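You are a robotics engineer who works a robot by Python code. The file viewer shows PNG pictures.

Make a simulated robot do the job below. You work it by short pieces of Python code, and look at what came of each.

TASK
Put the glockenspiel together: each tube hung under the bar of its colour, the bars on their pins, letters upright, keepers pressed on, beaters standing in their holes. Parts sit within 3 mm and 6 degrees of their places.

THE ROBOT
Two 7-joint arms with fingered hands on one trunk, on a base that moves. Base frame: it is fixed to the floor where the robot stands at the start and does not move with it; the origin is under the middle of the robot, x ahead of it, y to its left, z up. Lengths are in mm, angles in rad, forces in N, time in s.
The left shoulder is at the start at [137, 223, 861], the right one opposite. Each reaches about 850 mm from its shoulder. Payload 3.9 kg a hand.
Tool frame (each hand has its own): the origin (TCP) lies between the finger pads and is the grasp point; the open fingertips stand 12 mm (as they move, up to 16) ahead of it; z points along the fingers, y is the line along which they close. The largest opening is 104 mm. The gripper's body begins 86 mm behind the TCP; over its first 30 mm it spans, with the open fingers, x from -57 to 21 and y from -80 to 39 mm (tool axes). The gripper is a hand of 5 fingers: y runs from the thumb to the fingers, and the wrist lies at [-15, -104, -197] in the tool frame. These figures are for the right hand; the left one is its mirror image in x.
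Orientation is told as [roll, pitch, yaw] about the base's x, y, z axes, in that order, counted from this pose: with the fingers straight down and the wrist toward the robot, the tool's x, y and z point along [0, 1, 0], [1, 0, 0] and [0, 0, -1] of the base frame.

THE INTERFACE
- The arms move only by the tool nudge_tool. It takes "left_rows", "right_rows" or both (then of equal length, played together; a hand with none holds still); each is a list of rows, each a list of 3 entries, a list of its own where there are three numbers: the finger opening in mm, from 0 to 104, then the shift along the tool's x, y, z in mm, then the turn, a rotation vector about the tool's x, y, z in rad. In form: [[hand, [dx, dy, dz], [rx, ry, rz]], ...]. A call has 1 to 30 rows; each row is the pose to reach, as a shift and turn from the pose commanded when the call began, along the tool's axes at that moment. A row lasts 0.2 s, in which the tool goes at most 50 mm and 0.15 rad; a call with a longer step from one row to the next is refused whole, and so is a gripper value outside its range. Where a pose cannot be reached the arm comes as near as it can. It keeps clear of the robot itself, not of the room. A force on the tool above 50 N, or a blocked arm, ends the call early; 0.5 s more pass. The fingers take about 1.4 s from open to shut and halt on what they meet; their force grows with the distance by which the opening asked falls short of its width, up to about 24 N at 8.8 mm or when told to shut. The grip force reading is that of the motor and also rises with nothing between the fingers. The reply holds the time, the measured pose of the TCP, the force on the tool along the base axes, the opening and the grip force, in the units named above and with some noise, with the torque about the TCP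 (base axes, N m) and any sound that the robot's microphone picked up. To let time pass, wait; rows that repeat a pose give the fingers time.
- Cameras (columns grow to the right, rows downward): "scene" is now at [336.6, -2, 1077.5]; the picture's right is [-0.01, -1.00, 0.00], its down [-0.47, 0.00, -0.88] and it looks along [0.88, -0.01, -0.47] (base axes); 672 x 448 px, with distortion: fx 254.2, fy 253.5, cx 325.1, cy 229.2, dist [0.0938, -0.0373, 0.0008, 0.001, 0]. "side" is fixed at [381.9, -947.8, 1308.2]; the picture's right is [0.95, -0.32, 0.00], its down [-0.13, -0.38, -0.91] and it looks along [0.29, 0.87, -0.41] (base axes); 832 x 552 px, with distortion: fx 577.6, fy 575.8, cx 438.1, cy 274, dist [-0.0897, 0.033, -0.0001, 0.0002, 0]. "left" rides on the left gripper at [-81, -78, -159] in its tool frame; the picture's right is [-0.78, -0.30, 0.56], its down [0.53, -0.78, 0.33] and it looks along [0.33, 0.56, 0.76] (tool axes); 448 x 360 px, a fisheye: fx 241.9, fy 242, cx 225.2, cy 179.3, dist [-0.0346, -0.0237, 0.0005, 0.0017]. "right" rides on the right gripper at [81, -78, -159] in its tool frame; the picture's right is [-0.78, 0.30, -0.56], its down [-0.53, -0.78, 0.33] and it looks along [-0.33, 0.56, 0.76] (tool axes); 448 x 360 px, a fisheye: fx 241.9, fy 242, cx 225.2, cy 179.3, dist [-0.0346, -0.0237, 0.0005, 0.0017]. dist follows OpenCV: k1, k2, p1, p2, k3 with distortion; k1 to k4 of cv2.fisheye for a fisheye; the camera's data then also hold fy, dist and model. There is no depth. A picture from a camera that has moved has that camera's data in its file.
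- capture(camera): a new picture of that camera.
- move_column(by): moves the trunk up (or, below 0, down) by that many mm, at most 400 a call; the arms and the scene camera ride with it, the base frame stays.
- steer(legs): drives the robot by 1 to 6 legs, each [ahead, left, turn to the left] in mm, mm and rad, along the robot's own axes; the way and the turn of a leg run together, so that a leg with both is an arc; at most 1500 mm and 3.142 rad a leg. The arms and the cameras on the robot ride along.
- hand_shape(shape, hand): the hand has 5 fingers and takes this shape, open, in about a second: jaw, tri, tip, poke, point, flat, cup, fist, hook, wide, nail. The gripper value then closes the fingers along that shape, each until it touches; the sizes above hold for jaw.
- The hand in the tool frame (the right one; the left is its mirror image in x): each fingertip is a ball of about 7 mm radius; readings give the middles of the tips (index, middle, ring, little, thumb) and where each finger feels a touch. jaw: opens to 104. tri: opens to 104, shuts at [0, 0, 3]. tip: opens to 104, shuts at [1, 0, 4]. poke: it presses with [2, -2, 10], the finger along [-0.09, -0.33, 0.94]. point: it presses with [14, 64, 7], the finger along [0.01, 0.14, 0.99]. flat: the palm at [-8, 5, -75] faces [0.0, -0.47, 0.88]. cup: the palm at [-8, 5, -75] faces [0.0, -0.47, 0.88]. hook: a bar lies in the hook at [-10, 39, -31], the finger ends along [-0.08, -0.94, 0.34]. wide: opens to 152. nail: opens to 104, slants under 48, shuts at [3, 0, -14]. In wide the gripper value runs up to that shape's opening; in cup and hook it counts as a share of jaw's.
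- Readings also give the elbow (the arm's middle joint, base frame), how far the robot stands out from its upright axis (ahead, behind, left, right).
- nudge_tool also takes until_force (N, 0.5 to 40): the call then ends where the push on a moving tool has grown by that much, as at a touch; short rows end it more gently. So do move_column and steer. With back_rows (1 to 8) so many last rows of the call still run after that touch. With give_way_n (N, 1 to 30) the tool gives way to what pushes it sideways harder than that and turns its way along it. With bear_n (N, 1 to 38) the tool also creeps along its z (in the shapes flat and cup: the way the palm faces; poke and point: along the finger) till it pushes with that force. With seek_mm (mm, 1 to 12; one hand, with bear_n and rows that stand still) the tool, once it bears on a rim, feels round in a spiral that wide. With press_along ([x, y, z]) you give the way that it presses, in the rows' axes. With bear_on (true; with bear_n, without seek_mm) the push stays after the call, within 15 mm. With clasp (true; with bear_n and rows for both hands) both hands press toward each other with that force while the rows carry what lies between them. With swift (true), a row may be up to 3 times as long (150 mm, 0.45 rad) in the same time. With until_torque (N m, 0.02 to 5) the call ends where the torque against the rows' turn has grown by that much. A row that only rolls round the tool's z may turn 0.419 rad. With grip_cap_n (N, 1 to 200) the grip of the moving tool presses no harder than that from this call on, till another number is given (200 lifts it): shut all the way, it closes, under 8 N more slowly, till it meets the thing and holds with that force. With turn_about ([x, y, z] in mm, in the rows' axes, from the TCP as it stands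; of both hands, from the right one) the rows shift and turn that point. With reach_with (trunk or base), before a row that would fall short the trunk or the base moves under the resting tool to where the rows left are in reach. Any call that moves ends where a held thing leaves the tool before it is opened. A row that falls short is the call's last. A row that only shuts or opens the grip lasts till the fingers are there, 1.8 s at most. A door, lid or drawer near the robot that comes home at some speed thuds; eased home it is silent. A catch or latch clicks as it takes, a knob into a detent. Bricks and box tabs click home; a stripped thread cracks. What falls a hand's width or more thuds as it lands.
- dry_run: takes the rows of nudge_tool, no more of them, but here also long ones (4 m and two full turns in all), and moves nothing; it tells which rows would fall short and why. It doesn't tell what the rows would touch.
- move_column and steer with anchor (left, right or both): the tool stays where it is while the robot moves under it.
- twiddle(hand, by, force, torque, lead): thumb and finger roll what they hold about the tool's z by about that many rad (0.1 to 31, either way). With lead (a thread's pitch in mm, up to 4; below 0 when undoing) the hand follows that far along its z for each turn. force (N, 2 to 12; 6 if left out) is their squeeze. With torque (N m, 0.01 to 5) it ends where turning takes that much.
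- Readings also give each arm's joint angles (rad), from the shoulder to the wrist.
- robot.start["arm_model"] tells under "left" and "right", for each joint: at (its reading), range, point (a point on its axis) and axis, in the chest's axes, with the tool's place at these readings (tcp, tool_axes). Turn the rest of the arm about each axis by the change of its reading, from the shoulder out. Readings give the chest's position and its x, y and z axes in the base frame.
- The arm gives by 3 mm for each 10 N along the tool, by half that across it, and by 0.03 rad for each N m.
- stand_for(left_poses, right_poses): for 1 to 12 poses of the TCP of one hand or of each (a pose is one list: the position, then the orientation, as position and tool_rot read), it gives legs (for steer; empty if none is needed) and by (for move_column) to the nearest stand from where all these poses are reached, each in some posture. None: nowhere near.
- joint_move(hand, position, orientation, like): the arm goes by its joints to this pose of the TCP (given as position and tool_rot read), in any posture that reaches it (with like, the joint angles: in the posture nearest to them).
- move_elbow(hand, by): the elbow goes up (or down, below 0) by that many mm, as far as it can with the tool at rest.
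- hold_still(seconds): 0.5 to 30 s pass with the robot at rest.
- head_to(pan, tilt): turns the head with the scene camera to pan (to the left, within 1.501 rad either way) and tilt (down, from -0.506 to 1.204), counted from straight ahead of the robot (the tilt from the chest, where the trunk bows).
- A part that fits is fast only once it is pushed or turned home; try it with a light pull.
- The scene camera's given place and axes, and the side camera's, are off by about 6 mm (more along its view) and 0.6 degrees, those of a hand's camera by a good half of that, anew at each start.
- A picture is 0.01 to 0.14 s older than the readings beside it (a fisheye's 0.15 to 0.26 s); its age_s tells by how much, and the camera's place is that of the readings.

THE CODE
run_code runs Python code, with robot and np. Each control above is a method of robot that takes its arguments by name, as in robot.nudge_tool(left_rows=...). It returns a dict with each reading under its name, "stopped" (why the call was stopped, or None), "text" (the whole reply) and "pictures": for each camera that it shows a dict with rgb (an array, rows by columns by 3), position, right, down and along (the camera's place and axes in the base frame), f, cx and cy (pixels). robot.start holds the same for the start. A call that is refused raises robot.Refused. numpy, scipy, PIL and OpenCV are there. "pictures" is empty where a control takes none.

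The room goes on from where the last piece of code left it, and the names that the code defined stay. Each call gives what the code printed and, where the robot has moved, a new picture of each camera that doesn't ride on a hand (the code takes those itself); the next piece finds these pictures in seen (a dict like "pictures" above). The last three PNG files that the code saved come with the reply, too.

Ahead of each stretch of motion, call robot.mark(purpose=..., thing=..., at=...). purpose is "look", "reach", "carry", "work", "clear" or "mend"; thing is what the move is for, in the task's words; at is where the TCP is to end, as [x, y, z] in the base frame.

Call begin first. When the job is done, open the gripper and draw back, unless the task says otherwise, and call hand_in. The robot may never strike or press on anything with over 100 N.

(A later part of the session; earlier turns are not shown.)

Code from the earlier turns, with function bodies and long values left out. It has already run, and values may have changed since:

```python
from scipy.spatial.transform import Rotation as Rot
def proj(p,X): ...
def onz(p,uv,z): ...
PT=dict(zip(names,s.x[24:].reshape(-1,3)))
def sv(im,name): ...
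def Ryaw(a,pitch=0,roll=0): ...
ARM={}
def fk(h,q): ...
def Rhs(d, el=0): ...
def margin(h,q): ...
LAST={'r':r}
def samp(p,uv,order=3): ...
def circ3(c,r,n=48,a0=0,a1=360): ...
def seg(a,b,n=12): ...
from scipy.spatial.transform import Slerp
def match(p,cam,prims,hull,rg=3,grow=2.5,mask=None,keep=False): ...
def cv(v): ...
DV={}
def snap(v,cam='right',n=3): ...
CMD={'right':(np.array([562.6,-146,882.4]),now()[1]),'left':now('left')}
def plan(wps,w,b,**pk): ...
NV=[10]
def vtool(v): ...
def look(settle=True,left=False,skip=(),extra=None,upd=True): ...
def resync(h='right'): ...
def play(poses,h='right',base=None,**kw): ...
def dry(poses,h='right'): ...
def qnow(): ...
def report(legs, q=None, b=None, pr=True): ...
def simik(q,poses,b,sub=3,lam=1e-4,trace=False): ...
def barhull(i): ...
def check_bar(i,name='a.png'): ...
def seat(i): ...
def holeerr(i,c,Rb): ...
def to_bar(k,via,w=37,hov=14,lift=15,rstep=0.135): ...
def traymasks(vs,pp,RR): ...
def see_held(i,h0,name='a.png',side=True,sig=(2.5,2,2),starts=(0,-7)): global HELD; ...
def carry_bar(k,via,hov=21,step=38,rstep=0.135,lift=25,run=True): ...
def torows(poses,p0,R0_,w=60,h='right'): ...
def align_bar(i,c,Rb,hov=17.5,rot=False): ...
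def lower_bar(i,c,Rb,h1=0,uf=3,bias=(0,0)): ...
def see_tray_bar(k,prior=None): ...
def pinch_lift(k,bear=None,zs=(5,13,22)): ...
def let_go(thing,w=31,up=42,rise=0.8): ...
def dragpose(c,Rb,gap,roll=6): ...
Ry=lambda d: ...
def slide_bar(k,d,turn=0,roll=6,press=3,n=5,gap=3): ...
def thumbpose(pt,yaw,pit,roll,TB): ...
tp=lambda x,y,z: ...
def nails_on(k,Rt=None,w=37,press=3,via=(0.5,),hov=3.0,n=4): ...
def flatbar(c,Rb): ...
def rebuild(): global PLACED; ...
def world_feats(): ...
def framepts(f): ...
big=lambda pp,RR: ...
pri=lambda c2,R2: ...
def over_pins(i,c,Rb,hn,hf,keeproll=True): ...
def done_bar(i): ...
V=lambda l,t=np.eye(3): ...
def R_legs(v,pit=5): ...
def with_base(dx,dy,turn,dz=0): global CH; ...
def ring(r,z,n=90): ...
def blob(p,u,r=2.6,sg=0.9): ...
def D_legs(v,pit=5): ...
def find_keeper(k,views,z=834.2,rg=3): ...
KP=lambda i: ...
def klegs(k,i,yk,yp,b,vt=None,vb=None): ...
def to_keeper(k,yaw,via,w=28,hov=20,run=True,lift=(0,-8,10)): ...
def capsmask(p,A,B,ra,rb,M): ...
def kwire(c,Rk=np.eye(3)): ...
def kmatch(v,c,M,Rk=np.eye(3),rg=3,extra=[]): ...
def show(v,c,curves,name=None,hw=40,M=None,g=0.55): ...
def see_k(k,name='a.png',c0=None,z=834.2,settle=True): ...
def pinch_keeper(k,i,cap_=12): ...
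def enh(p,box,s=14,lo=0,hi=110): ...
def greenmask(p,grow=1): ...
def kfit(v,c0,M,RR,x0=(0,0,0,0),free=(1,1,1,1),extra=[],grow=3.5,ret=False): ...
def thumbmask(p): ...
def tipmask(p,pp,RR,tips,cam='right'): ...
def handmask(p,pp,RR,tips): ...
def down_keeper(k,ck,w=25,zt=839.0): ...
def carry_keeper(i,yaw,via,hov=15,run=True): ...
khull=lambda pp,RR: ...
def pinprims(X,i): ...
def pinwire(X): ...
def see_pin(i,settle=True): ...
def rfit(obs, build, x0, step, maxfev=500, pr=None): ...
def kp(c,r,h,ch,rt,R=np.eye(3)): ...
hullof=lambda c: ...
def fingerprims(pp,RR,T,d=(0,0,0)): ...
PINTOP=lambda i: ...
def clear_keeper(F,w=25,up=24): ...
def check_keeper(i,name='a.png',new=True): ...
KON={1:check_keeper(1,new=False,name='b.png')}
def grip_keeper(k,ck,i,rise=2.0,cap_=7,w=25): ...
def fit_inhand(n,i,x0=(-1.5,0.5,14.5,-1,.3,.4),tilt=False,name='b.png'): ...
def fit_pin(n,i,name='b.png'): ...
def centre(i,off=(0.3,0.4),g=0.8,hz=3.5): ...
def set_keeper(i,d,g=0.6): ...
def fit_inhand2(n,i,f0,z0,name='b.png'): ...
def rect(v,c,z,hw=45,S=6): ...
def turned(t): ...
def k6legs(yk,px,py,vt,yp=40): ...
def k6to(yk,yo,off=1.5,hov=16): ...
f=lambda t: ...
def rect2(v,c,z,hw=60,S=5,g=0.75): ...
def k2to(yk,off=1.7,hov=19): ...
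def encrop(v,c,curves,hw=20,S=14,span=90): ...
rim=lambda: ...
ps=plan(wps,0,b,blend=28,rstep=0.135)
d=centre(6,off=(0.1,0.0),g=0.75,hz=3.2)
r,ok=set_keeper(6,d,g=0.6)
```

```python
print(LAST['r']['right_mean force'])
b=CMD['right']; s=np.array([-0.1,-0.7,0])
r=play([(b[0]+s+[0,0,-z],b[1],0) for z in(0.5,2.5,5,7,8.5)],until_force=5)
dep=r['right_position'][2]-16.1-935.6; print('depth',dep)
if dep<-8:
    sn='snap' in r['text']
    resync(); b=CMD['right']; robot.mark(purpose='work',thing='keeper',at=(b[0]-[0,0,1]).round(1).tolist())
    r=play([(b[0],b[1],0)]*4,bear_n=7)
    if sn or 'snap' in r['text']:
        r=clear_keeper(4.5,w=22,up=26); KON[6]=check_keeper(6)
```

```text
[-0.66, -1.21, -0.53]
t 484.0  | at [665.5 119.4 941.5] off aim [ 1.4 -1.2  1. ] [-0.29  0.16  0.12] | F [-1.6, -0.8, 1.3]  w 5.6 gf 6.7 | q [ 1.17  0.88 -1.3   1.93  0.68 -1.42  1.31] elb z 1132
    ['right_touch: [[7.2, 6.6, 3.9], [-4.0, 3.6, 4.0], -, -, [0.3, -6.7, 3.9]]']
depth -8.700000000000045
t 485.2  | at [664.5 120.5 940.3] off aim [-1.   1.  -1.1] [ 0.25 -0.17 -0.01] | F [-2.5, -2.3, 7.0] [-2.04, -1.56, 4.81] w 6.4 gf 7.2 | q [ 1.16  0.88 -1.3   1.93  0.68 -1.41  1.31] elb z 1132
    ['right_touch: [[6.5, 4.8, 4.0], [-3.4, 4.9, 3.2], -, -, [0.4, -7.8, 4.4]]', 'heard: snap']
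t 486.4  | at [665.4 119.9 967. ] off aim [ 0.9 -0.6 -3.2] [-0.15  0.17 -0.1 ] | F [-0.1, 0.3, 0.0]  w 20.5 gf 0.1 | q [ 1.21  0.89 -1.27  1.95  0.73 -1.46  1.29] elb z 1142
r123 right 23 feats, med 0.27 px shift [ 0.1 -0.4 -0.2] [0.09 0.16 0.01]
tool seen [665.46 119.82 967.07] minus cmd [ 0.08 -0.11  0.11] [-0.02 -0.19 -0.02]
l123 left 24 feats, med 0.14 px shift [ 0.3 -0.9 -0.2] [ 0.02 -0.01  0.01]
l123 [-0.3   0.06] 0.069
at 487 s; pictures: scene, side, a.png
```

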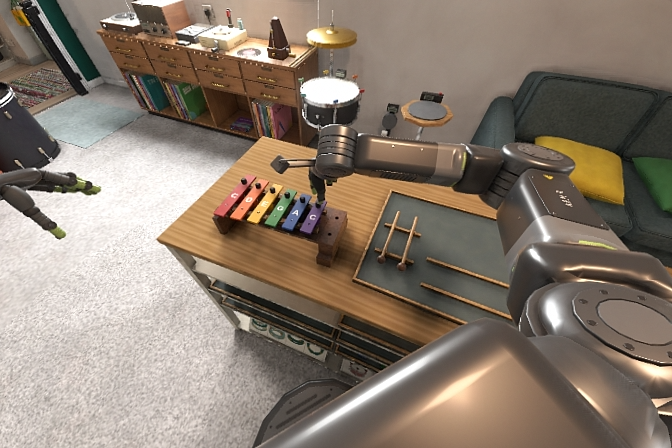

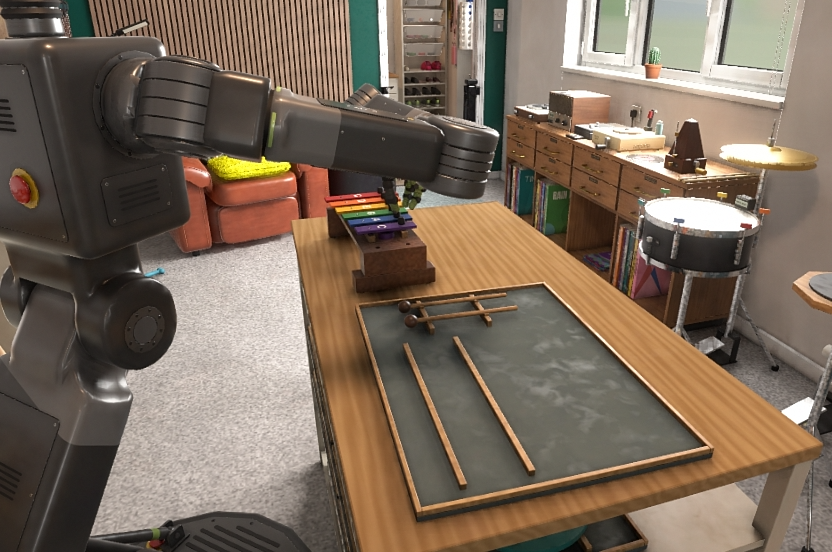

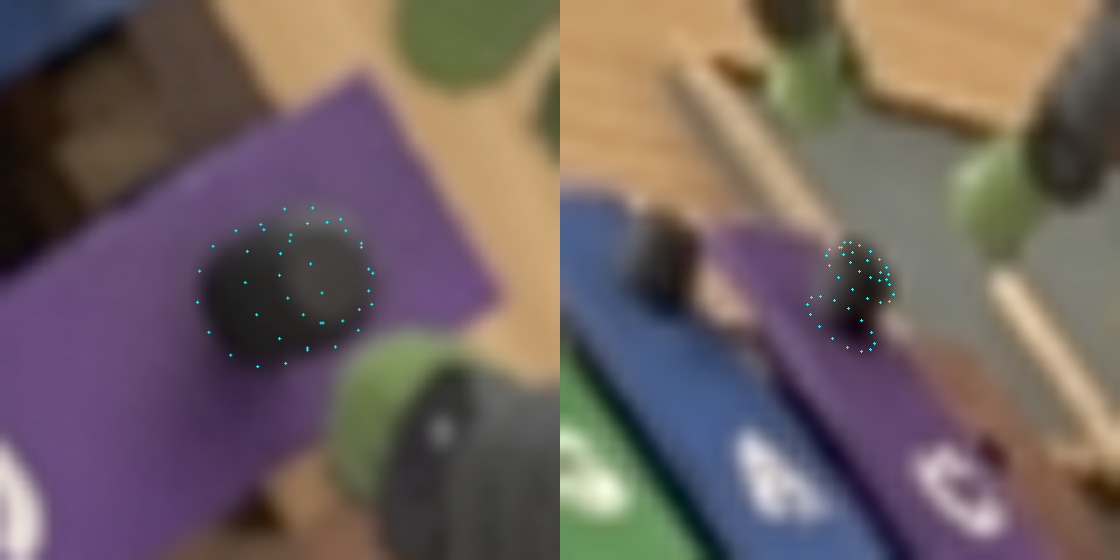

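```python
snap('s201','scene'); snap('d201','side')
hc=(PT['bhF']+PT['bhN'])/2; cur=[circ3(PT['bhF'],4.7,10),circ3(PT['bhN'],4.7,10)]
sv(np.hstack([show('l123',hc,cur,hw=25,g=0.7),show('s201',hc,cur,hw=25,g=0.7),show('d201',hc,cur,hw=30,g=0.7)]),'a.png')
for v in('l123','s201','d201'): print(v,np.round(cv(v)[1]['position']),np.linalg.norm(cv(v)[1]['position']-hc).round())
sv(np.hstack([show('r115',PT['t1'],[],hw=25,g=0.8),show('r120',hc,cur,hw=60,g=0.7),show('d201',PT['t1'],[],hw=25,g=0.8)]),'b.png')
```

```text
l123 [ 304.  529. 1190.] 636.0
s201 [ 220.  -63. 1425.] 677.0
d201 [ 384. -946. 1306.] 1118.0
at 487 s; pictures: a.png, b.png
```

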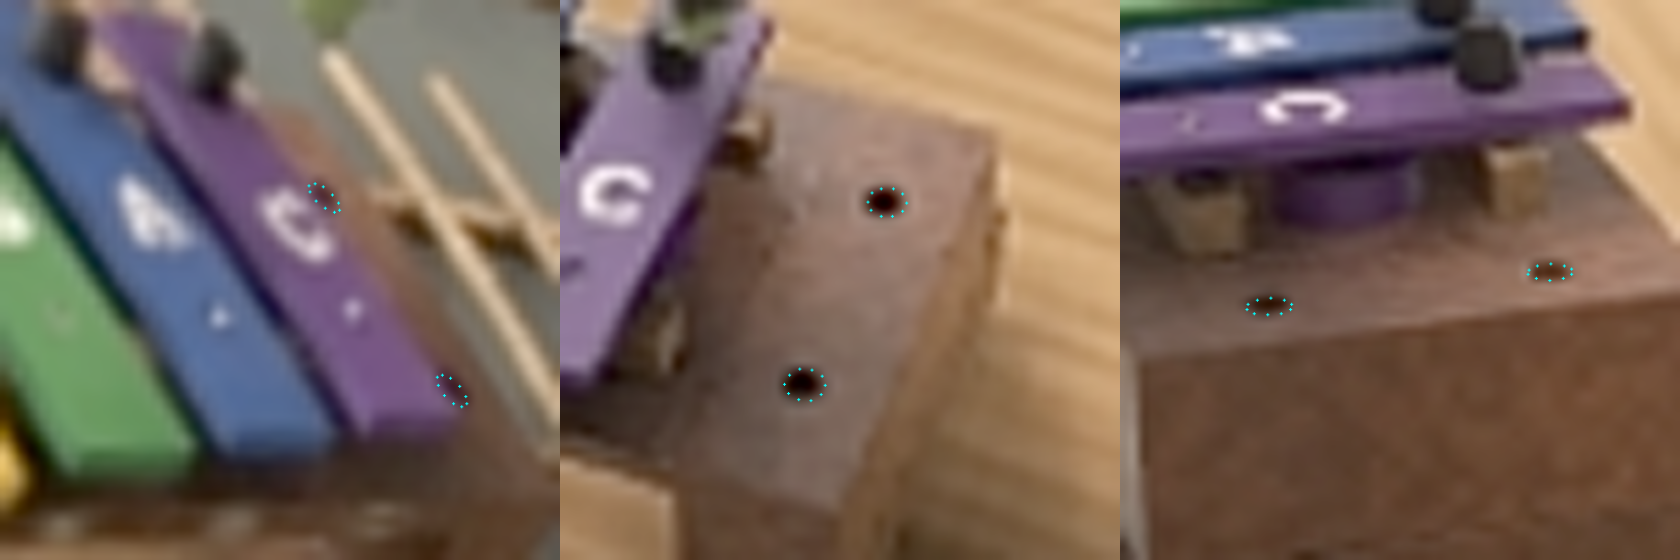

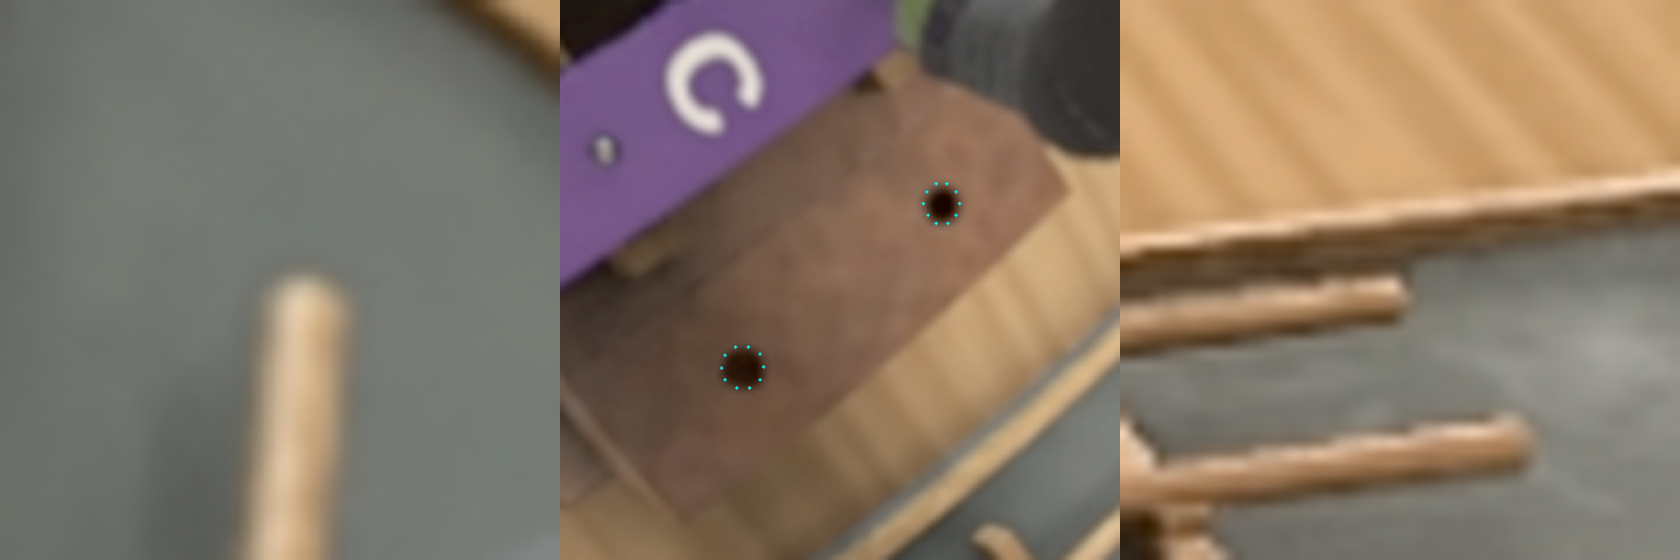

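```python
r=LAST['r']; CH=(np.array(r['chest position']),np.array(r['chest axes']).T); b=CMD['right']
def bgrip(n,s=68):
    B,T=PT['b%d'%n],PT['t%d'%n]; u=(T-B)/np.linalg.norm(T-B); return B+u*s,Ryaw(np.degrees(np.arctan2(u[1],u[0]))+90),np.linalg.norm(T-B)-s
def slerpR(A,B,t): return Slerp([0,1],Rot.from_matrix([A,B]))(t).as_matrix()
def blegs(n,hole,d,b,via=None):
    g,Rg,Lt=bgrip(n); g=g+[0,0,3.7]; Rh=Rhs(d); H=PT[hole]; a=H+[0,0,Lt]-Rh@[0,0,3.7]
    to=[(b[0]+[0,-8,10],b[1]),(np.array([690,10,975.]),slerpR(b[1],Rg,0.45)),(g+[0,0,55],Rg),(g+[0,0,22],Rg)]
    ca=[(g+[0,0,35],Rg),(g+[0,0,110],slerpR(Rg,Rh,0.3)),((g+a)/2*[1,1,0]+[0,0,1040],slerpR(Rg,Rh,0.75)),(a+[0,-15,30],Rh),(a+[0,0,8],Rh)]
    return [('to',to),('down',[(g,Rg)]),('carry',ca),('insert',[(a-[0,0,40],Rh)]),('back',[(a-[0,0,40]-Rh[:,2]*45,Rh)])]
for d in(30,45,60,75,90):
    print('d',d); report(blegs(1,'bhF',d,b))
```

```text
d 30
  to       rows 11 err 0.0 margin 0.44 (j4) maxstep 0.31 elbow z 1146..1209 end 1200 q [ 0.94  1.52 -1.41  1.9   1.71 -0.52 -0.52]
  down     rows  1 err 0.0 margin 0.65 (j4) maxstep 0.00 elbow z 1192..1192 end 1192 q [ 0.91  1.49 -1.44  1.86  1.71 -0.47 -0.55]
  carry    rows 26 err 0.7 margin 0.01 (j6) maxstep 0.46 elbow z 951..1233 end 951 q [ 0.43  0.48 -0.94  2.02  2.09  1.98 -0.3 ]
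  insert   rows  2 err 0.0 margin 0.05 (j6) maxstep 0.07 elbow z 942..947 end 942 q [ 0.37  0.47 -0.96  1.91  2.08  1.94 -0.15]
  back     rows  2 err 0.1 margin 0.01 (j6) maxstep 0.07 elbow z 931..939 end 931 q [ 0.28  0.45 -0.98  2.01  1.97  1.99 -0.2 ]
d 45
  to       rows 11 err 0.0 margin 0.44 (j4) maxstep 0.31 elbow z 1146..1209 end 1200 q [ 0.94  1.52 -1.41  1.9   1.71 -0.52 -0.52]
  down     rows  1 err 0.0 margin 0.65 (j4) maxstep 0.00 elbow z 1192..1192 end 1192 q [ 0.91  1.49 -1.44  1.86  1.71 -0.47 -0.55]
  carry    rows 24 err 1.3 margin 0.01 (j6) maxstep 0.68 elbow z 1034..1233 end 1034 q [ 0.7   0.79 -1.34  2.17  2.42  1.98  0.01]
  insert   rows  2 err 0.0 margin 0.05 (j6) maxstep 0.06 elbow z 1018..1026 end 1018 q [ 0.64  0.76 -1.38  2.05  2.37  1.94  0.13]
  back     rows  2 err 0.2 margin 0.01 (j6) maxstep 0.10 elbow z 1005..1017 end 1005 q [ 0.51  0.79 -1.35  2.16  2.25  1.99  0.08]
d 60
  to       rows 11 err 0.0 margin 0.44 (j4) maxstep 0.31 elbow z 1146..1209 end 1200 q [ 0.94  1.52 -1.41  1.9   1.71 -0.52 -0.52]
  down     rows  1 err 0.0 margin 0.65 (j4) maxstep 0.00 elbow z 1192..1192 end 1192 q [ 0.91  1.49 -1.44  1.86  1.71 -0.47 -0.55]
  carry    rows 23 err 0.9 margin 0.02 (j3) maxstep 0.77 elbow z 1137..1233 end 1174 q [ 1.43  0.89 -2.24  2.26  2.71  1.93  0.54]
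  insert   rows  2 err 0.0 margin 0.07 (j6) maxstep 0.06 elbow z 1147..1160 end 1147 q [ 1.32  0.83 -2.26  2.13  2.67  1.93  0.63]
  back     rows  2 err 0.0 margin 0.01 (j6) maxstep 0.09 elbow z 1134..1145 end 1134 q [ 1.23  0.91 -2.25  2.24  2.53  1.99  0.58]
d 75
  to       rows 11 err 0.0 margin 0.44 (j4) maxstep 0.31 elbow z 1146..1209 end 1200 q [ 0.94  1.52 -1.41  1.9   1.71 -0.52 -0.52]
  down     rows  1 err 0.0 margin 0.65 (j4) maxstep 0.00 elbow z 1192..1192 end 1192 q [ 0.91  1.49 -1.44  1.86  1.71 -0.47 -0.55]
  carry    rows 22 err 6.1 margin 0.02 (j3) maxstep 0.82 elbow z 1140..1235 end 1201 q [ 1.56  1.06 -2.41  2.27  2.49  1.57  0.61]
  insert   rows  2 err 0.0 margin 0.15 (j3) maxstep 0.06 elbow z 1175..1188 end 1175 q [ 1.43  0.97 -2.42  2.14  2.44  1.62  0.71]
  back     rows  2 err 0.0 margin 0.07 (j3) maxstep 0.06 elbow z 1176..1178 end 1178 q [ 1.43  1.08 -2.5   2.22  2.32  1.64  0.71]
d 90
  to       rows 11 err 0.0 margin 0.44 (j4) maxstep 0.31 elbow z 1146..1209 end 1200 q [ 0.94  1.52 -1.41  1.9   1.71 -0.52 -0.52]
  down     rows  1 err 0.0 margin 0.65 (j4) maxstep 0.00 elbow z 1192..1192 end 1192 q [ 0.91  1.49 -1.44  1.86  1.71 -0.47 -0.55]
  carry    rows 20 err 26.3 margin 0.02 (j3) maxstep 1.34 elbow z 1141..1234 end 1216 q [ 1.69  1.22 -2.52  2.19  2.23  1.17  0.76]
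  insert   rows  2 err 0.0 margin 0.05 (j3) maxstep 0.08 elbow z 1195..1207 end 1195 q [ 1.54  1.11 -2.52  2.07  2.17  1.28  0.85]
  back     rows  2 err 0.0 margin 0.02 (j3) maxstep 0.09 elbow z 1198..1198 end 1198 q [ 1.54  1.27 -2.55  2.11  2.03  1.22  0.89]
at 487 s; pictures: none, as the robot has not moved
```

```python
def ik1(p,Rt,q0,n=60):
    q=np.array(q0,float); lo,hi=ARM['right']['rng'].T; pc=CH[1].T@(p-CH[0]); Rc_=CH[1].T@Rt
    for it in range(n):
        P,Rc,pts,axs=fk('right',q); e=np.r_[(pc-P)/1000,Rot.from_matrix(Rc_@Rc.T).as_rotvec()*0.3]
        if np.linalg.norm(e)<1e-4: return q
        J=np.vstack([np.cross(axs,P-pts).T/1000,axs.T*0.3]); dq=J.T@np.linalg.solve(J@J.T+1e-3*np.eye(6),e); q=np.clip(q+dq*min(1,0.5/np.abs(dq).max()),lo,hi)
    return None
rng=np.random.default_rng(0); lo,hi=ARM['right']['rng'].T
for d in(70,90,110,130,150):
    Rh=Rhs(d); a=PT['bhF']+[0,0,125]; S=[]
    for k in range(60):
        q=ik1(a,Rh,rng.uniform(lo,hi)*0.8)
        if q is not None and q[0]>0 and q[2]<-0.3: S.append(q)
    S.sort(key=lambda q:(q[5]>0,q[2])); print('d',d)
    for q in S[::max(1,len(S)//9)]: print('   ',q.round(2),'margin %.2f'%margin('right',q).min(),'elbow',(CH[0]+CH[1]@fk('right',q)[2][3]).round())
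```

```text
d 70
    [ 1.64  0.89 -2.53  2.25 -0.5  -1.76 -2.43] margin 0.04 elbow [ 650. -247. 1215.]
    [ 1.18  1.1  -1.96  2.25 -0.66 -1.57 -2.72] margin 0.26 elbow [ 631. -318. 1148.]
    [ 1.09  1.11 -1.85  2.25 -0.68 -1.54 -2.76] margin 0.25 elbow [ 626. -327. 1137.]
    [ 0.51  1.1  -1.18  2.25 -0.76 -1.36 -2.97] margin 0.04 elbow [ 587. -365. 1077.]
    [ 0.5   1.09 -1.17  2.25 -0.77 -1.36 -2.97] margin 0.03 elbow [ 586. -365. 1076.]
    [ 1.59  0.93 -2.46  2.25  2.61  1.74  0.66] margin 0.10 elbow [ 649. -259. 1205.]
    [ 0.46  1.09 -1.13  2.25  2.37  1.34  0.16] margin 0.26 elbow [ 583. -367. 1072.]
    [ 0.24  1.02 -0.87  2.25  2.35  1.25  0.06] margin 0.26 elbow [ 557. -379. 1042.]
d 90
    [ 1.71  1.18 -2.57  2.18 -0.9  -1.21 -2.36] margin 0.00 elbow [ 633. -338. 1220.]
    [ 1.71  1.18 -2.57  2.18 -0.9  -1.21 -2.36] margin 0.00 elbow [ 633. -338. 1220.]
    [ 1.43  1.28 -2.22  2.18 -0.93 -1.09 -2.45] margin 0.34 elbow [ 620. -367. 1191.]
    [ 1.42  1.28 -2.21  2.18 -0.93 -1.09 -2.46] margin 0.34 elbow [ 620. -368. 1191.]
    [ 1.39  1.29 -2.17  2.18 -0.93 -1.07 -2.47] margin 0.34 elbow [ 618. -370. 1188.]
    [ 0.96  1.33 -1.69  2.18 -0.94 -0.97 -2.55] margin 0.34 elbow [ 604. -391. 1161.]
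    [ 0.79  1.33 -1.49  2.18 -0.94 -0.94 -2.59] margin 0.34 elbow [ 598. -397. 1151.]
    [ 0.31  1.28 -0.95  2.18 -0.93 -0.82 -2.69] margin 0.31 elbow [ 577. -414. 1119.]
    [ 0.75  1.33 -1.45  2.18  2.2   0.93  0.55] margin 0.34 elbow [ 596. -399. 1149.]
    [ 0.5   1.31 -1.16  2.18  2.2   0.87  0.5 ] margin 0.34 elbow [ 586. -407. 1133.]
    [ 0.03  1.18 -0.6   2.18  2.24  0.71  0.32] margin 0.34 elbow [ 552. -425. 1086.]
d 110
    [ 1.34  1.38 -2.03  1.98 -1.5  -0.66 -1.93] margin 0.53 elbow [ 605. -397. 1192.]
    [ 1.04  1.4  -1.7   1.98 -1.53 -0.6  -1.93] margin 0.53 elbow [ 598. -406. 1178.]
    [ 0.71  1.39 -1.33  1.98 -1.57 -0.54 -1.94] margin 0.53 elbow [ 590. -414. 1164.]
    [ 0.34  1.36 -0.91  1.98 -1.62 -0.45 -1.93] margin 0.53 elbow [ 579. -422. 1144.]
    [ 1.44  1.37 -2.15  1.98  1.65  0.68  1.22] margin 0.41 elbow [ 607. -394. 1197.]
    [ 1.41  1.37 -2.11  1.98  1.65  0.68  1.22] margin 0.45 elbow [ 606. -395. 1195.]
    [ 1.1   1.4  -1.76  1.98  1.61  0.61  1.21] margin 0.53 elbow [ 599. -405. 1181.]
    [ 0.78  1.4  -1.41  1.98  1.58  0.55  1.21] margin 0.53 elbow [ 592. -412. 1168.]
    [ 0.76  1.4  -1.39  1.98  1.58  0.55  1.21] margin 0.53 elbow [ 591. -413. 1167.]
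    [ 0.29  1.35 -0.85  1.98  1.51  0.44  1.21] margin 0.53 elbow [ 577. -424. 1141.]
d 130
    [ 1.58  1.28 -2.27  1.71 -2.2  -0.76 -1.18] margin 0.30 elbow [ 621. -367. 1207.]
    [ 0.81  1.33 -1.33  1.71 -2.57 -0.61 -0.93] margin 0.29 elbow [ 600. -396. 1156.]
    [ 0.75  1.33 -1.25  1.71 -2.61 -0.6  -0.9 ] margin 0.25 elbow [ 598. -397. 1152.]
    [ 0.4   1.27 -0.82  1.71 -2.86 -0.56 -0.71] margin 0.00 elbow [ 584. -405. 1123.]
    [ 1.77  1.22 -2.53  1.71  1.06  0.84  1.89] margin 0.04 elbow [ 628. -351. 1226.]
    [ 1.45  1.31 -2.09  1.71  0.87  0.72  2.01] margin 0.47 elbow [ 617. -375. 1196.]
    [ 0.94  1.34 -1.48  1.71  0.63  0.63  2.17] margin 0.81 elbow [ 603. -392. 1164.]
    [ 0.29  1.23 -0.65  1.71  0.14  0.55  2.54] margin 0.46 elbow [ 576. -407. 1108.]
    [ 0.23  1.2  -0.57  1.71  0.05  0.54  2.61] margin 0.39 elbow [ 572. -408. 1099.]
    [ 0.14  1.14 -0.42  1.71 -0.14  0.55  2.77] margin 0.24 elbow [ 561. -408. 1079.]
d 150
    [ 1.73  1.01 -2.57  1.37 -2.36 -1.19 -0.91] margin 0.00 elbow [ 646. -286. 1229.]
    [ 1.27  1.17 -1.82  1.37 -2.8  -1.04 -0.65] margin 0.07 elbow [ 631. -334. 1170.]
    [ 1.18  1.17 -1.69  1.37 -2.86 -1.03 -0.6 ] margin 0.00 elbow [ 627. -338. 1161.]
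    [ 1.18  1.17 -1.69  1.37 -2.86 -1.03 -0.6 ] margin 0.00 elbow [ 627. -338. 1161.]
    [ 1.18  1.17 -1.69  1.37 -2.86 -1.03 -0.6 ] margin 0.00 elbow [ 627. -338. 1161.]
    [ 0.55  1.06 -0.73  1.37  2.86 -1.03 -0.24] margin 0.00 elbow [ 595. -352. 1081.]
    [ 0.55  1.06 -0.73  1.37  2.86 -1.03 -0.24] margin 0.00 elbow [ 595. -352. 1081.]
    [ 0.55  1.06 -0.73  1.37  2.86 -1.03 -0.24] margin 0.00 elbow [ 595. -352. 1081.]
    [ 0.39  0.92 -0.37  1.37  2.56 -1.11 -0.05] margin 0.30 elbow [ 572. -342. 1037.]
    [ 1.43  1.14 -2.05  1.37  0.47  1.07  2.42] margin 0.51 elbow [ 636. -324. 1187.]
    [ 1.29  1.16 -1.85  1.37  0.36  1.05  2.48] margin 0.52 elbow [ 631. -333. 1172.]
    [ 0.83  1.15 -1.18  1.37  0.01  1.01  2.71] margin 0.29 elbow [ 613. -350. 1122.]
    [ 0.8   1.15 -1.13  1.37 -0.02  1.01  2.73] margin 0.27 elbow [ 611. -351. 1119.]
    [ 0.73  1.13 -1.02  1.37 -0.08  1.01  2.78] margin 0.23 elbow [ 607. -352. 1109.]
    [ 0.62  1.1  -0.85  1.37 -0.19  1.02  2.85] margin 0.15 elbow [ 600. -353. 1094.]
at 487 s; pictures: none, as the robot has not moved
```

```python
def FKw(q): P,Rc,_,_=fk('right',q); return CH[0]+CH[1]@P,CH[1]@Rc
def jpath(qa,qb,n,ease=True):
    v=np.ones(n); v[0]=v[-1]=0.35; v[1]=v[-2]=0.75; t=np.cumsum(v)/v.sum(); return [FKw(qa+(qb-qa)*s) for s in t],t
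def bcarry(q0,b,n,hole,d,Lt,hov=8,lift=38,N=17,bump=0,zoff=3.7,qb0=None,pr=True):
    Rh=Rhs(d); a=PT[hole]+[0,0,Lt+hov]-Rh@[0,0,zoff]
    p1=[(b[0]+[0,0,z],b[1],0) for z in(6,20,lift)]; qa=simik(q0,p1,b)
    qb=ik1(a+[0,-8,22],Rh,np.r_[qa[:4],2.2,0.9,0.55] if qb0 is None else qb0)
    v=np.ones(N); v[0]=0.6; v[-1]=0.45; v[-2]=0.8; t=np.cumsum(v)/v.sum(); P=[FKw(qa+(qb-qa)*s) for s in t]; e0=p1[-1][0]-FKw(qa)[0]
    ps=p1+[(p+e0*(1-s)+[0,0,bump*np.sin(np.pi*s)],R_,0) for (p,R_),s in zip(P,t)]+[(a+[0,-2,8],Rh,0),(a,Rh,0)]
    Q=simik(q0,ps,b,trace=True); mg=np.array([margin('right',q) for q in Q]); err=max(np.linalg.norm(FKw(q)[0]-p[0]) for q,p in zip(Q,ps))
    st=[(np.linalg.norm(p[0]-o[0]),Rot.from_matrix(p[1]@o[1].T).magnitude()) for p,o in zip(ps,[b]+ps)]
    if pr: print('rows',len(ps),'err %.1f margin %.2f (j%d) maxjstep %.2f'%(err,mg.min(),mg.min(0).argmin()+1,np.abs(np.diff(Q,axis=0)).max()),'max row',np.max(st,0).round(3),'end',Q[-1].round(2),'wanted',qb.round(2))
    return ps,Q
b=CMD['right']
for n,hole,ds in((1,'bhF',(85,95,105)),):
    L=blegs(n,hole,90,b); qg,bg,_=report(L[:2]); g,Rg,Lt=bgrip(n)
    for d in ds:
        print(d); ps,Q=bcarry(qg,bg,n,hole,d,Lt)
ps,Q=bcarry(qg,bg,1,'bhF',95,Lt)
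for p,q in zip(ps,Q): print(p[0].round(),'tail',(p[0]+p[1]@[-Lt,0,3.7]).round(),'ball',(p[0]+p[1]@[68,0,3.7]).round(),q.round(2))
```

```text
to       rows 11 err 0.0 margin 0.44 (j4) maxstep 0.31 elbow z 1146..1209 end 1200 q [ 0.94  1.52 -1.41  1.9   1.71 -0.52 -0.52]
  down     rows  1 err 0.0 margin 0.65 (j4) maxstep 0.00 elbow z 1192..1192 end 1192 q [ 0.91  1.49 -1.44  1.86  1.71 -0.47 -0.55]
85
rows 22 err 0.0 margin 0.23 (j4) maxjstep 0.10 max row [27.59  0.14] end [ 0.69  1.3  -1.39  2.22  2.28  1.04  0.44] wanted [ 0.84  1.37 -1.51  2.28  2.33  1.05  0.45]
95
rows 22 err 0.1 margin 0.31 (j4) maxjstep 0.09 max row [21.73  0.13] end [ 0.72  1.38 -1.39  2.15  2.11  0.8   0.66] wanted [ 0.85  1.44 -1.5   2.21  2.15  0.79  0.66]
105
rows 22 err 0.2 margin 0.41 (j4) maxjstep 0.13 max row [18.    0.13] end [ 0.75  1.41 -1.39  2.05  1.8   0.61  0.99] wanted [ 0.87  1.47 -1.48  2.1   1.83  0.59  0.99]
rows 22 err 0.1 margin 0.31 (j4) maxjstep 0.09 max row [21.73  0.13] end [ 0.72  1.38 -1.39  2.15  2.11  0.8   0.66] wanted [ 0.85  1.44 -1.5   2.21  2.15  0.79  0.66]
[681. -80. 853.] tail [803. -88. 849.] ball [614. -76. 849.] [ 0.92  1.5  -1.43  1.87  1.71 -0.49 -0.54]
[681. -80. 867.] tail [803. -88. 863.] ball [614. -76. 863.] [ 0.94  1.52 -1.42  1.89  1.71 -0.52 -0.52]
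[681. -80. 885.] tail [803. -88. 881.] ball [614. -76. 881.] [ 0.96  1.54 -1.39  1.92  1.72 -0.56 -0.51]
[676. -68. 888.] tail [797. -81. 881.] ball [609. -61. 887.] [ 0.96  1.54 -1.4   1.93  1.73 -0.51 -0.46]
[669. -49. 895.] tail [788. -70. 880.] ball [602. -37. 898.] [ 0.95  1.53 -1.4   1.95  1.76 -0.42 -0.39]
[661. -31. 903.] tail [778. -59. 879.] ball [596. -15. 911.] [ 0.94  1.52 -1.41  1.97  1.79 -0.34 -0.31]
[655. -14. 913.] tail [767. -48. 878.] ball [591.   6. 926.] [ 0.93  1.52 -1.41  1.99  1.81 -0.25 -0.24]
[650.   1. 923.] tail [757. -37. 879.] ball [589.  24. 943.] [ 0.93  1.51 -1.42  2.    1.84 -0.17 -0.17]
[645.  15. 934.] tail [746. -27. 879.] ball [587.  40. 960.] [ 0.92  1.51 -1.43  2.02  1.87 -0.08 -0.1 ]
[642.  27. 946.] tail [735. -16. 881.] ball [588.  54. 978.] [ 0.91  1.5  -1.43  2.04  1.93  0.   -0.05]
[639.  37. 959.] tail [724.  -6. 883.] ball [590.  65. 997.] [ 0.87  1.49 -1.4   2.06  1.94  0.08  0.03]
[638.  46. 972.] tail [714.   4. 886.] ball [ 594.   74. 1016.] [ 0.85  1.49 -1.39  2.08  1.96  0.17  0.11]
[638.  53. 985.] tail [704.  13. 890.] ball [ 600.   80. 1034.] [ 0.83  1.48 -1.39  2.09  1.99  0.25  0.19]
[640.  58. 997.] tail [695.  22. 895.] ball [ 607.   83. 1052.] [ 0.82  1.47 -1.39  2.11  2.01  0.34  0.26]
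[ 642.   61. 1010.] tail [686.  31. 900.] ball [ 616.   84. 1068.] [ 0.8   1.47 -1.38  2.13  2.04  0.42  0.34]
[ 645.   63. 1021.] tail [679.  39. 907.] ball [ 625.   82. 1084.] [ 0.79  1.46 -1.38  2.15  2.06  0.51  0.41]
[ 650.   62. 1033.] tail [672.  46. 914.] ball [ 636.   77. 1098.] [ 0.77  1.45 -1.38  2.17  2.09  0.59  0.48]
[ 655.   60. 1043.] tail [667.  52. 922.] ball [ 647.   70. 1110.] [ 0.76  1.45 -1.38  2.18  2.12  0.67  0.55]
[ 659.   57. 1050.] tail [663.  56. 928.] ball [ 656.   63. 1118.] [ 0.75  1.44 -1.38  2.2   2.14  0.74  0.61]
[ 662.   55. 1054.] tail [662.  58. 932.] ball [ 662.   58. 1122.] [ 0.74  1.44 -1.38  2.21  2.15  0.78  0.64]
[ 662.   61. 1040.] tail [662.  64. 918.] ball [ 662.   64. 1108.] [ 0.73  1.4  -1.39  2.17  2.13  0.79  0.65]
[ 662.   63. 1032.] tail [662.  66. 910.] ball [ 662.   66. 1100.] [ 0.72  1.38 -1.39  2.15  2.11  0.8   0.66]
at 487 s; pictures: none, as the robot has not moved
```

```python
b=CMD['right']; g,Rg,Lt=bgrip(1); g=g+[0,0,3.7]
wps=[(b[0]+[0,-8,9],b[1]),(np.array([690,10,975.]),slerpR(b[1],Rg,0.4)),(g+[0,0,55],slerpR(b[1],Rg,0.95)),(g+[0,0,22],Rg)]
report([('to',wps)]); ps=plan(wps,24,b,blend=30,rstep=0.115); d=dry(ps); print(len(ps),d); assert d.startswith('every')
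robot.mark(purpose='reach',thing='beater',at=g.round(1).tolist()); r=play(ps)
v=look(); pp,RR=vtool(v)
def bwire(B,T,r=4):
    u=(T-B)/np.linalg.norm(T-B); s=np.cross(u,[0,0,1.]) if abs(u[2])<.9 else np.cross(u,[1,0,0.]); s/=np.linalg.norm(s); return [seg(B+u*11+s*k*r,T+s*k*r) for k in(-1,1)]
show(v,g,bwire(PT['b1'],PT['t1'])+bwire(PT['b2'],PT['t2']),'a.png',hw=130); sv(rect2(v,[670,-90],843.3,hw=70,S=5),'b.png'); print(LAST['r']['right_fingertips'])
```

```text
to       rows 11 err 0.0 margin 0.43 (j4) maxstep 0.30 elbow z 1145..1210 end 1200 q [ 0.94  1.52 -1.42  1.9   1.71 -0.52 -0.52]
11 every row is in reach
t 489.6  | at [682.7 -80.9 870.2] off aim [ 1.3 -0.7  1.1] [-0.04  0.26  0.  ] | F [0.1, -0.9, 0.6]  w 23.7 gf 0.0 | q [ 0.9   1.53 -1.36  1.9   1.72 -0.53 -0.52] elb z 1202
r124 right 12 feats, med 0.08 px shift [-1.7 -3.1  3. ] [-0.29 -0.03  0.04]
tool seen [681.79 -84.7  872.02] minus cmd [ 0.35 -4.48  2.98] [-0.3   0.21 -0.21]
[[8.9, 18.6, 4.9], [-8.2, 18.2, 4.1], [-24.7, -6.9, -55.5], [-36.6, -8.8, -61.8], [-0.2, -19.8, 2.4]]
at 490 s; pictures: scene, side, a.png, b.png
```

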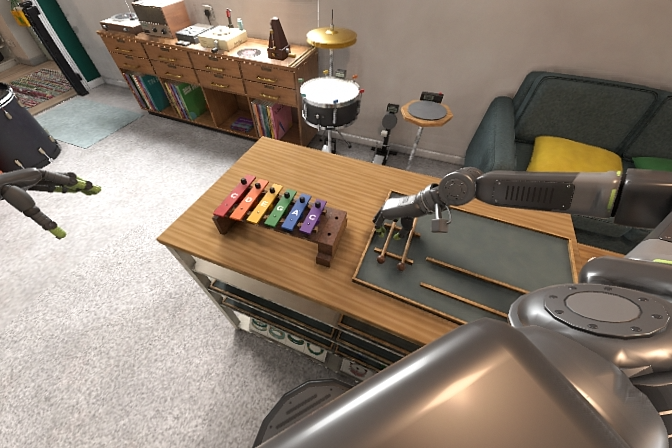

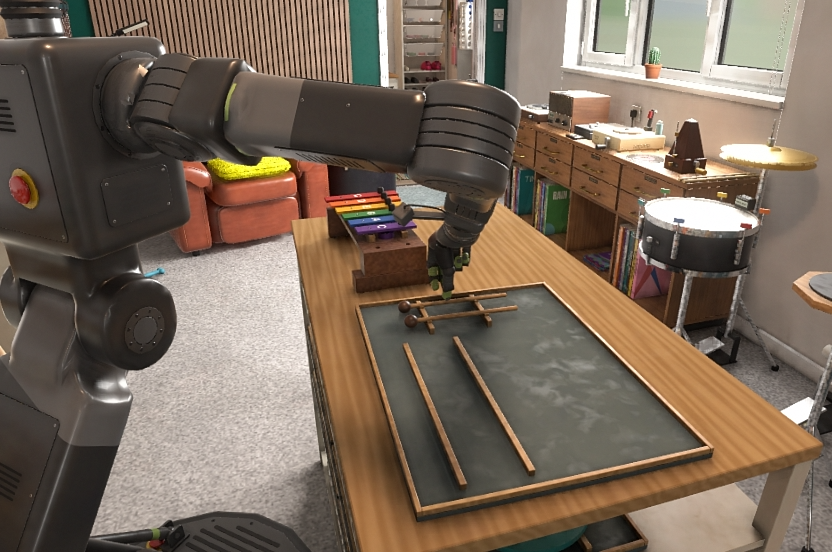

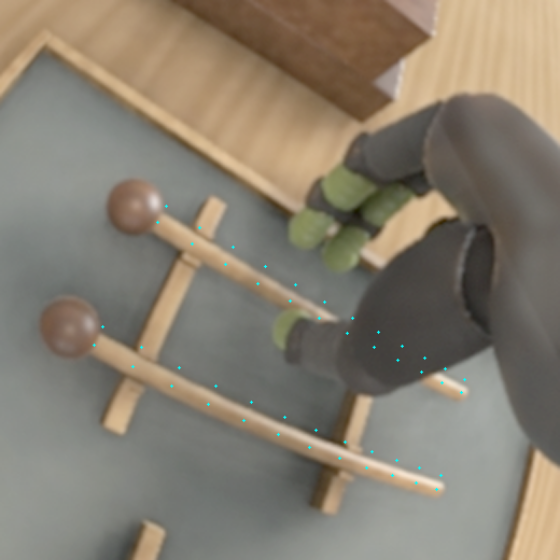

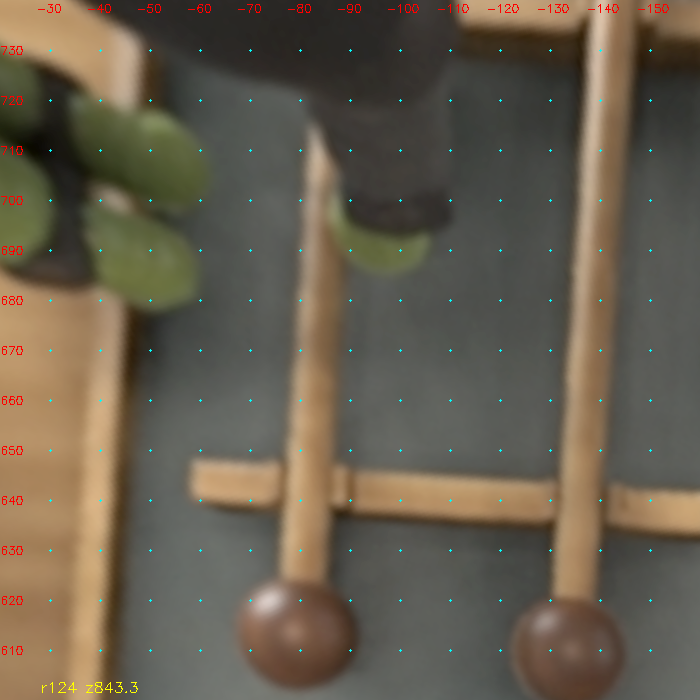

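```python
def cylp(A,Bp,r_,m):
    z=Bp-A; L_=np.linalg.norm(z); z=z/L_; x=np.cross(z,[0,0,1.] if abs(z[2])<.9 else [1.,0,0]); x/=np.linalg.norm(x); return dict(k='cyl',m=m,o=A,R=np.stack([x,np.cross(z,x),z],1),ro=r_,z0=0,z1=L_)
def edge_centre(p,P,nrm,hw=8,step=0.25,L=4,axis=None):
    # profile across a light shaft at P along nrm (world), averaged along axis; returns offsets of both edges
    s=np.arange(-hw,hw+1e-6,step); I=0
    for t in np.linspace(-L,L,5): I=I+samp(p,proj(p,P+axis*t+s[:,None]*nrm))
    I=I/5; c=I[:,0]-I[:,2]+0.3*I[:,0]; dI=np.gradient(c); h=len(s)//2
    def pk(a,sl):
        k=np.argmax(a[sl])+sl.start; w=np.clip(a[max(k-6,0):k+7]-0.4*a[k],0,None); return (s[max(k-6,0):k+7]*w).sum()/w.sum()
    return pk(dI,slice(0,h)),pk(-dI,slice(h,len(s)))
v='r124'
for nm,dv in(('localised',DV[v].copy()),('raw',np.zeros(6))):
    DV[v]=dv; cam,p=cv(v); pp,RR=vtool(v); print(nm,pp.round(1))
    for n,ss in((1,(20,45,60,70,178)),(2,(20,50,80,110,150,178))):
        B,T=PT['b%d'%n],PT['t%d'%n]; u=(T-B)/np.linalg.norm(T-B); nr=np.cross([0,0,1.],u); o=[]
        for s in ss:
            P=B+u*s; w_=np.cross(P-p['position'],u); w_/=np.linalg.norm(w_); w_*=np.sign(w_@nr); e=edge_centre(p,P,w_,hw=10,axis=u); o.append('%d: %.1f (w %.1f)'%(s,(e[0]+e[1])/2/(w_@nr),e[1]-e[0]))
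        m=match(p,cam,[dict(k='sph',m='b',o=B,r=11.3),cylp(B,T,4,'s')],np.vstack([circ3(B,12,12),circ3(B+[0,0,7],9,12)]),rg=5); print(' ',n,o,'ball',(onz(p,proj(p,B)[0]+m[0],B[2])[0]-B).round(1),round(m[1],2))
```

```text
localised [681.8 -84.7 872. ]
  1 ['20: -3.9 (w 8.2)', '45: -3.9 (w 7.8)', '60: -3.9 (w 7.8)', '70: -3.9 (w 7.9)', '178: -4.5 (w 7.9)'] ball [ 0.5 -3.4  0. ] 0.26
  2 ['20: -3.1 (w 8.3)', '50: -3.2 (w 8.1)', '80: -3.1 (w 8.0)', '110: -3.6 (w 8.5)', '150: -3.7 (w 8.0)', '178: -3.8 (w 8.1)'] ball [ 0.5 -2.9  0. ] 0.23
raw [683.2 -80.7 869.3]
  1 ['20: -1.0 (w 8.0)', '45: -0.9 (w 7.7)', '60: -0.9 (w 7.7)', '70: -0.8 (w 7.6)', '178: -1.2 (w 7.8)'] ball [ 1.6 -0.7  0. ] 0.26
  2 ['20: 0.5 (w 8.2)', '50: 0.5 (w 7.9)', '80: 0.6 (w 7.9)', '110: 0.3 (w 8.4)', '150: 0.3 (w 7.9)', '178: 0.3 (w 8.0)'] ball [1.7 0.6 0. ] 0.23
at 490 s; pictures: none, as the robot has not moved
```

```python
resync(); b=CMD['right']; a=b[0].copy(); a[2]=847.0; H=b[0][2]-a[2]; print(b[0])
r=play([(a+[0,0,H*t],b[1],24) for t in(0.7,0.3,0.08,0)])
r=play([(a,b[1],0)]*3,grip_cap_n=10); print(r['right_fingertips'])
r=robot.hold_still(seconds=0.5); LAST['r']=r; print(r['right_touch'],r['right_fingertips'],r['right_mean force'],r['right_grip_width'],r['right_grip_force'])
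NV[0]+=1; v='r%d'%NV[0]; snap(v); DV[v]=np.zeros(6); show(v,a,[],'a.png',hw=60);
```

```text
[682.7  -80.84 869.83]
t 491.3  | at [681.5 -80.8 846.4] off aim [-1.2  0.  -0.6] [-0.03  0.08  0.44] | F [-0.4, 0.4, 0.4]  w 23.7 gf 0.1 | q [ 0.86  1.49 -1.38  1.86  1.72 -0.48 -0.56] elb z 1190
t 493.0  | at [681.4 -80.8 846.6] off aim [-1.3  0.1 -0.4] [-0.04  0.05  0.48] | F [-0.7, -0.1, -0.5] [-0.17, 0.38, -0.06] w 4.1 gf 10.2 | q [ 0.86  1.49 -1.38  1.86  1.72 -0.48 -0.56] elb z 1191
    ['right_touch: [[8.6, 3.4, 2.8], [-8.5, 3.0, 2.8], -, -, [-0.3, -5.2, 2.4]]']
[[8.0, 8.0, 4.7], [-9.6, 7.3, 3.7], [-24.3, -6.9, -59.8], [-36.0, -7.7, -65.8], [-0.7, -10.2, 2.8]]
[[9.3, 2.8, 2.7], [-9.6, 2.0, 2.5], None, None, [-0.2, -4.9, 2.7]] [[8.9, 6.9, 4.4], [-9.6, 7.3, 3.7], [-25.0, -6.8, -63.4], [-35.8, -7.0, -68.9], [-0.1, -11.5, 2.7]] [0.22, 0.56, -0.17] 3.4 9.8
at 494 s; pictures: scene, side, a.png
```

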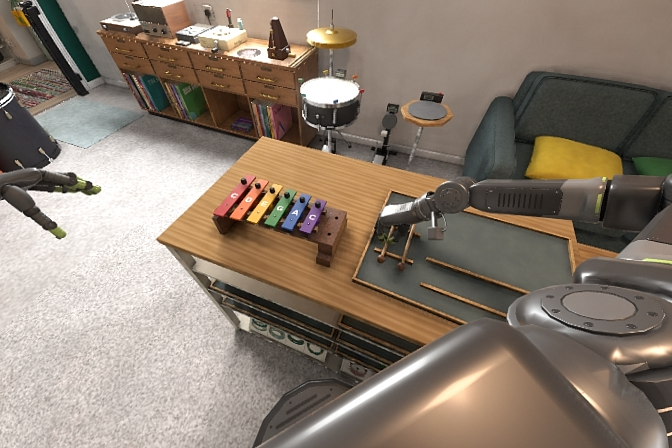

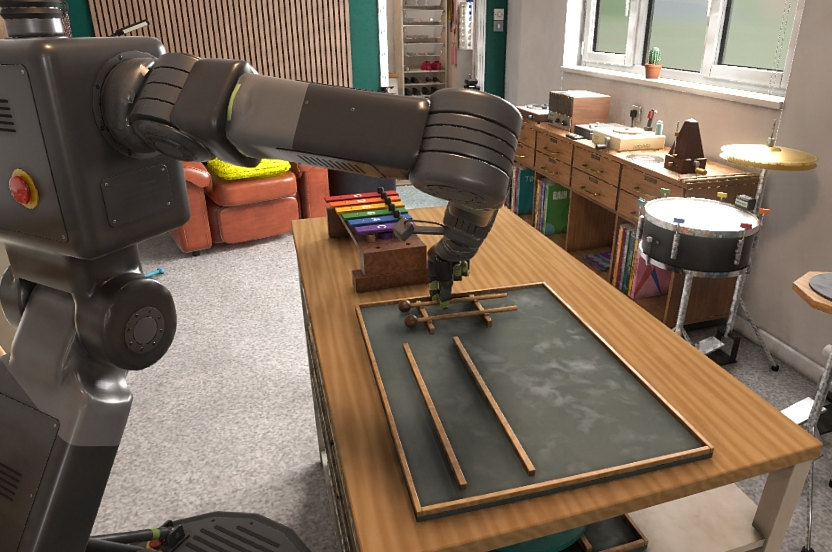

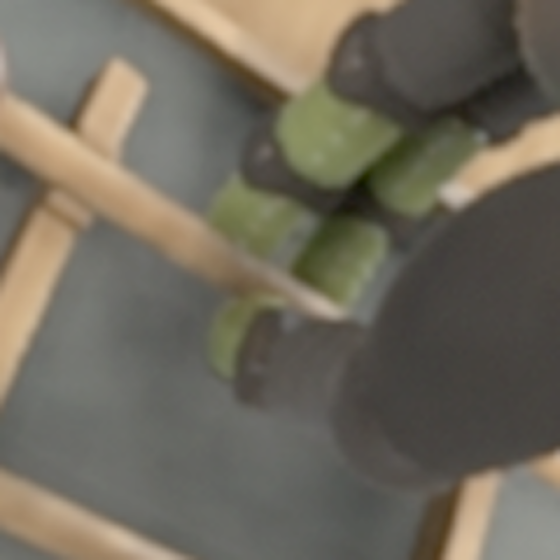

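```python
r=LAST['r']; CH=(np.array(r['chest position']),np.array(r['chest axes']).T); resync(); b=CMD['right']; Lt=123.3
ps,Q=bcarry(qnow(),b,1,'bhF',95,Lt,hov=13,lift=42,N=16,bump=48,zoff=2.2)
ps=[(p[0]+p[1]@[0,1.1,0]*min(1,i/15),p[1],0) for i,p in enumerate(ps)]
for p,q in zip(ps,Q): print(p[0].round(),'tail',(p[0]+p[1]@[-Lt,-1.1,2.2]).round(),'little',(p[0]+p[1]@[-55,30,-25]).round(),q.round(2))
print(dry(ps))
```

```text
rows 21 err 2.8 margin 0.04 (j7) maxjstep 1.14 max row [28.43  0.14] end [-0.23  0.91 -0.11  2.16 -0.55 -0.33  2.95] wanted [ 0.81  1.44 -1.43  2.22  2.19  0.77  0.62]
[681. -81. 853.] tail [804. -89. 850.] little [738. -54. 877.] [ 0.87  1.49 -1.37  1.86  1.72 -0.5  -0.56]
[681. -81. 867.] tail [804. -89. 864.] little [738. -54. 891.] [ 0.89  1.51 -1.36  1.89  1.72 -0.53 -0.54]
[681. -81. 889.] tail [804. -89. 886.] little [738. -54. 913.] [ 0.92  1.54 -1.33  1.92  1.73 -0.58 -0.52]
[676. -68. 898.] tail [798. -81. 891.] little [735. -45. 923.] [ 0.92  1.54 -1.33  1.94  1.75 -0.54 -0.46]
[668. -47. 916.] tail [788. -69. 900.] little [729. -30. 938.] [ 0.93  1.55 -1.32  1.97  1.78 -0.47 -0.37]
[660. -27. 934.] tail [777. -56. 909.] little [724. -18. 954.] [ 0.93  1.55 -1.31  2.    1.8  -0.4  -0.27]
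[653. -10. 953.] tail [766. -45. 917.] little [719.  -6. 969.] [ 0.94  1.56 -1.31  2.04  1.81 -0.33 -0.15]
[647.   7. 971.] tail [754. -33. 924.] little [714.   4. 982.] [ 0.94  1.56 -1.31  2.07  1.79 -0.25 -0.02]
[643.  21. 989.] tail [742. -22. 930.] little [710.  13. 994.] [ 0.94  1.56 -1.31  2.09  1.72 -0.17  0.17]
[ 640.   34. 1005.] tail [731. -11. 935.] little [ 706.   20. 1004.] [ 0.94  1.56 -1.31  2.12  1.48 -0.09  0.52]
[ 638.   44. 1020.] tail [720.  -0. 939.] little [ 703.   26. 1012.] [ 0.83  1.55 -1.2   2.13  0.77 -0.04  1.35]
[ 638.   52. 1032.] tail [709.  10. 941.] little [ 700.   31. 1017.] [ 0.16  1.52 -0.54  2.16 -0.29 -0.11  2.49]
[ 639.   59. 1043.] tail [699.  20. 942.] little [ 698.   35. 1020.] [-0.05  1.47 -0.32  2.18 -0.45 -0.17  2.72]
[ 641.   63. 1051.] tail [689.  29. 942.] little [ 697.   37. 1021.] [-0.13  1.4  -0.23  2.19 -0.47 -0.22  2.8 ]
[ 645.   65. 1057.] tail [681.  37. 942.] little [ 695.   39. 1020.] [-0.18  1.32 -0.18  2.2  -0.48 -0.27  2.85]
[ 650.   64. 1060.] tail [674.  45. 941.] little [ 695.   38. 1017.] [-0.21  1.22 -0.14  2.21 -0.48 -0.3   2.89]
[ 655.   62. 1061.] tail [667.  52. 939.] little [ 695.   37. 1013.] [-0.23  1.12 -0.11  2.22 -0.49 -0.34  2.92]
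[ 660.   59. 1061.] tail [663.  56. 938.] little [ 695.   35. 1008.] [-0.25  1.04 -0.08  2.22 -0.49 -0.36  2.95]
[ 663.   56. 1061.] tail [662.  58. 937.] little [ 695.   34. 1006.] [-0.26  0.99 -0.07  2.22 -0.5  -0.37  2.97]
[ 663.   62. 1047.] tail [662.  64. 923.] little [695.  40. 992.] [-0.23  0.94 -0.1   2.18 -0.53 -0.34  2.95]
[ 663.   64. 1039.] tail [662.  66. 915.] little [695.  42. 984.] [-0.23  0.91 -0.11  2.16 -0.55 -0.33  2.95]
every row is in reach
at 494 s; pictures: scene, side
```

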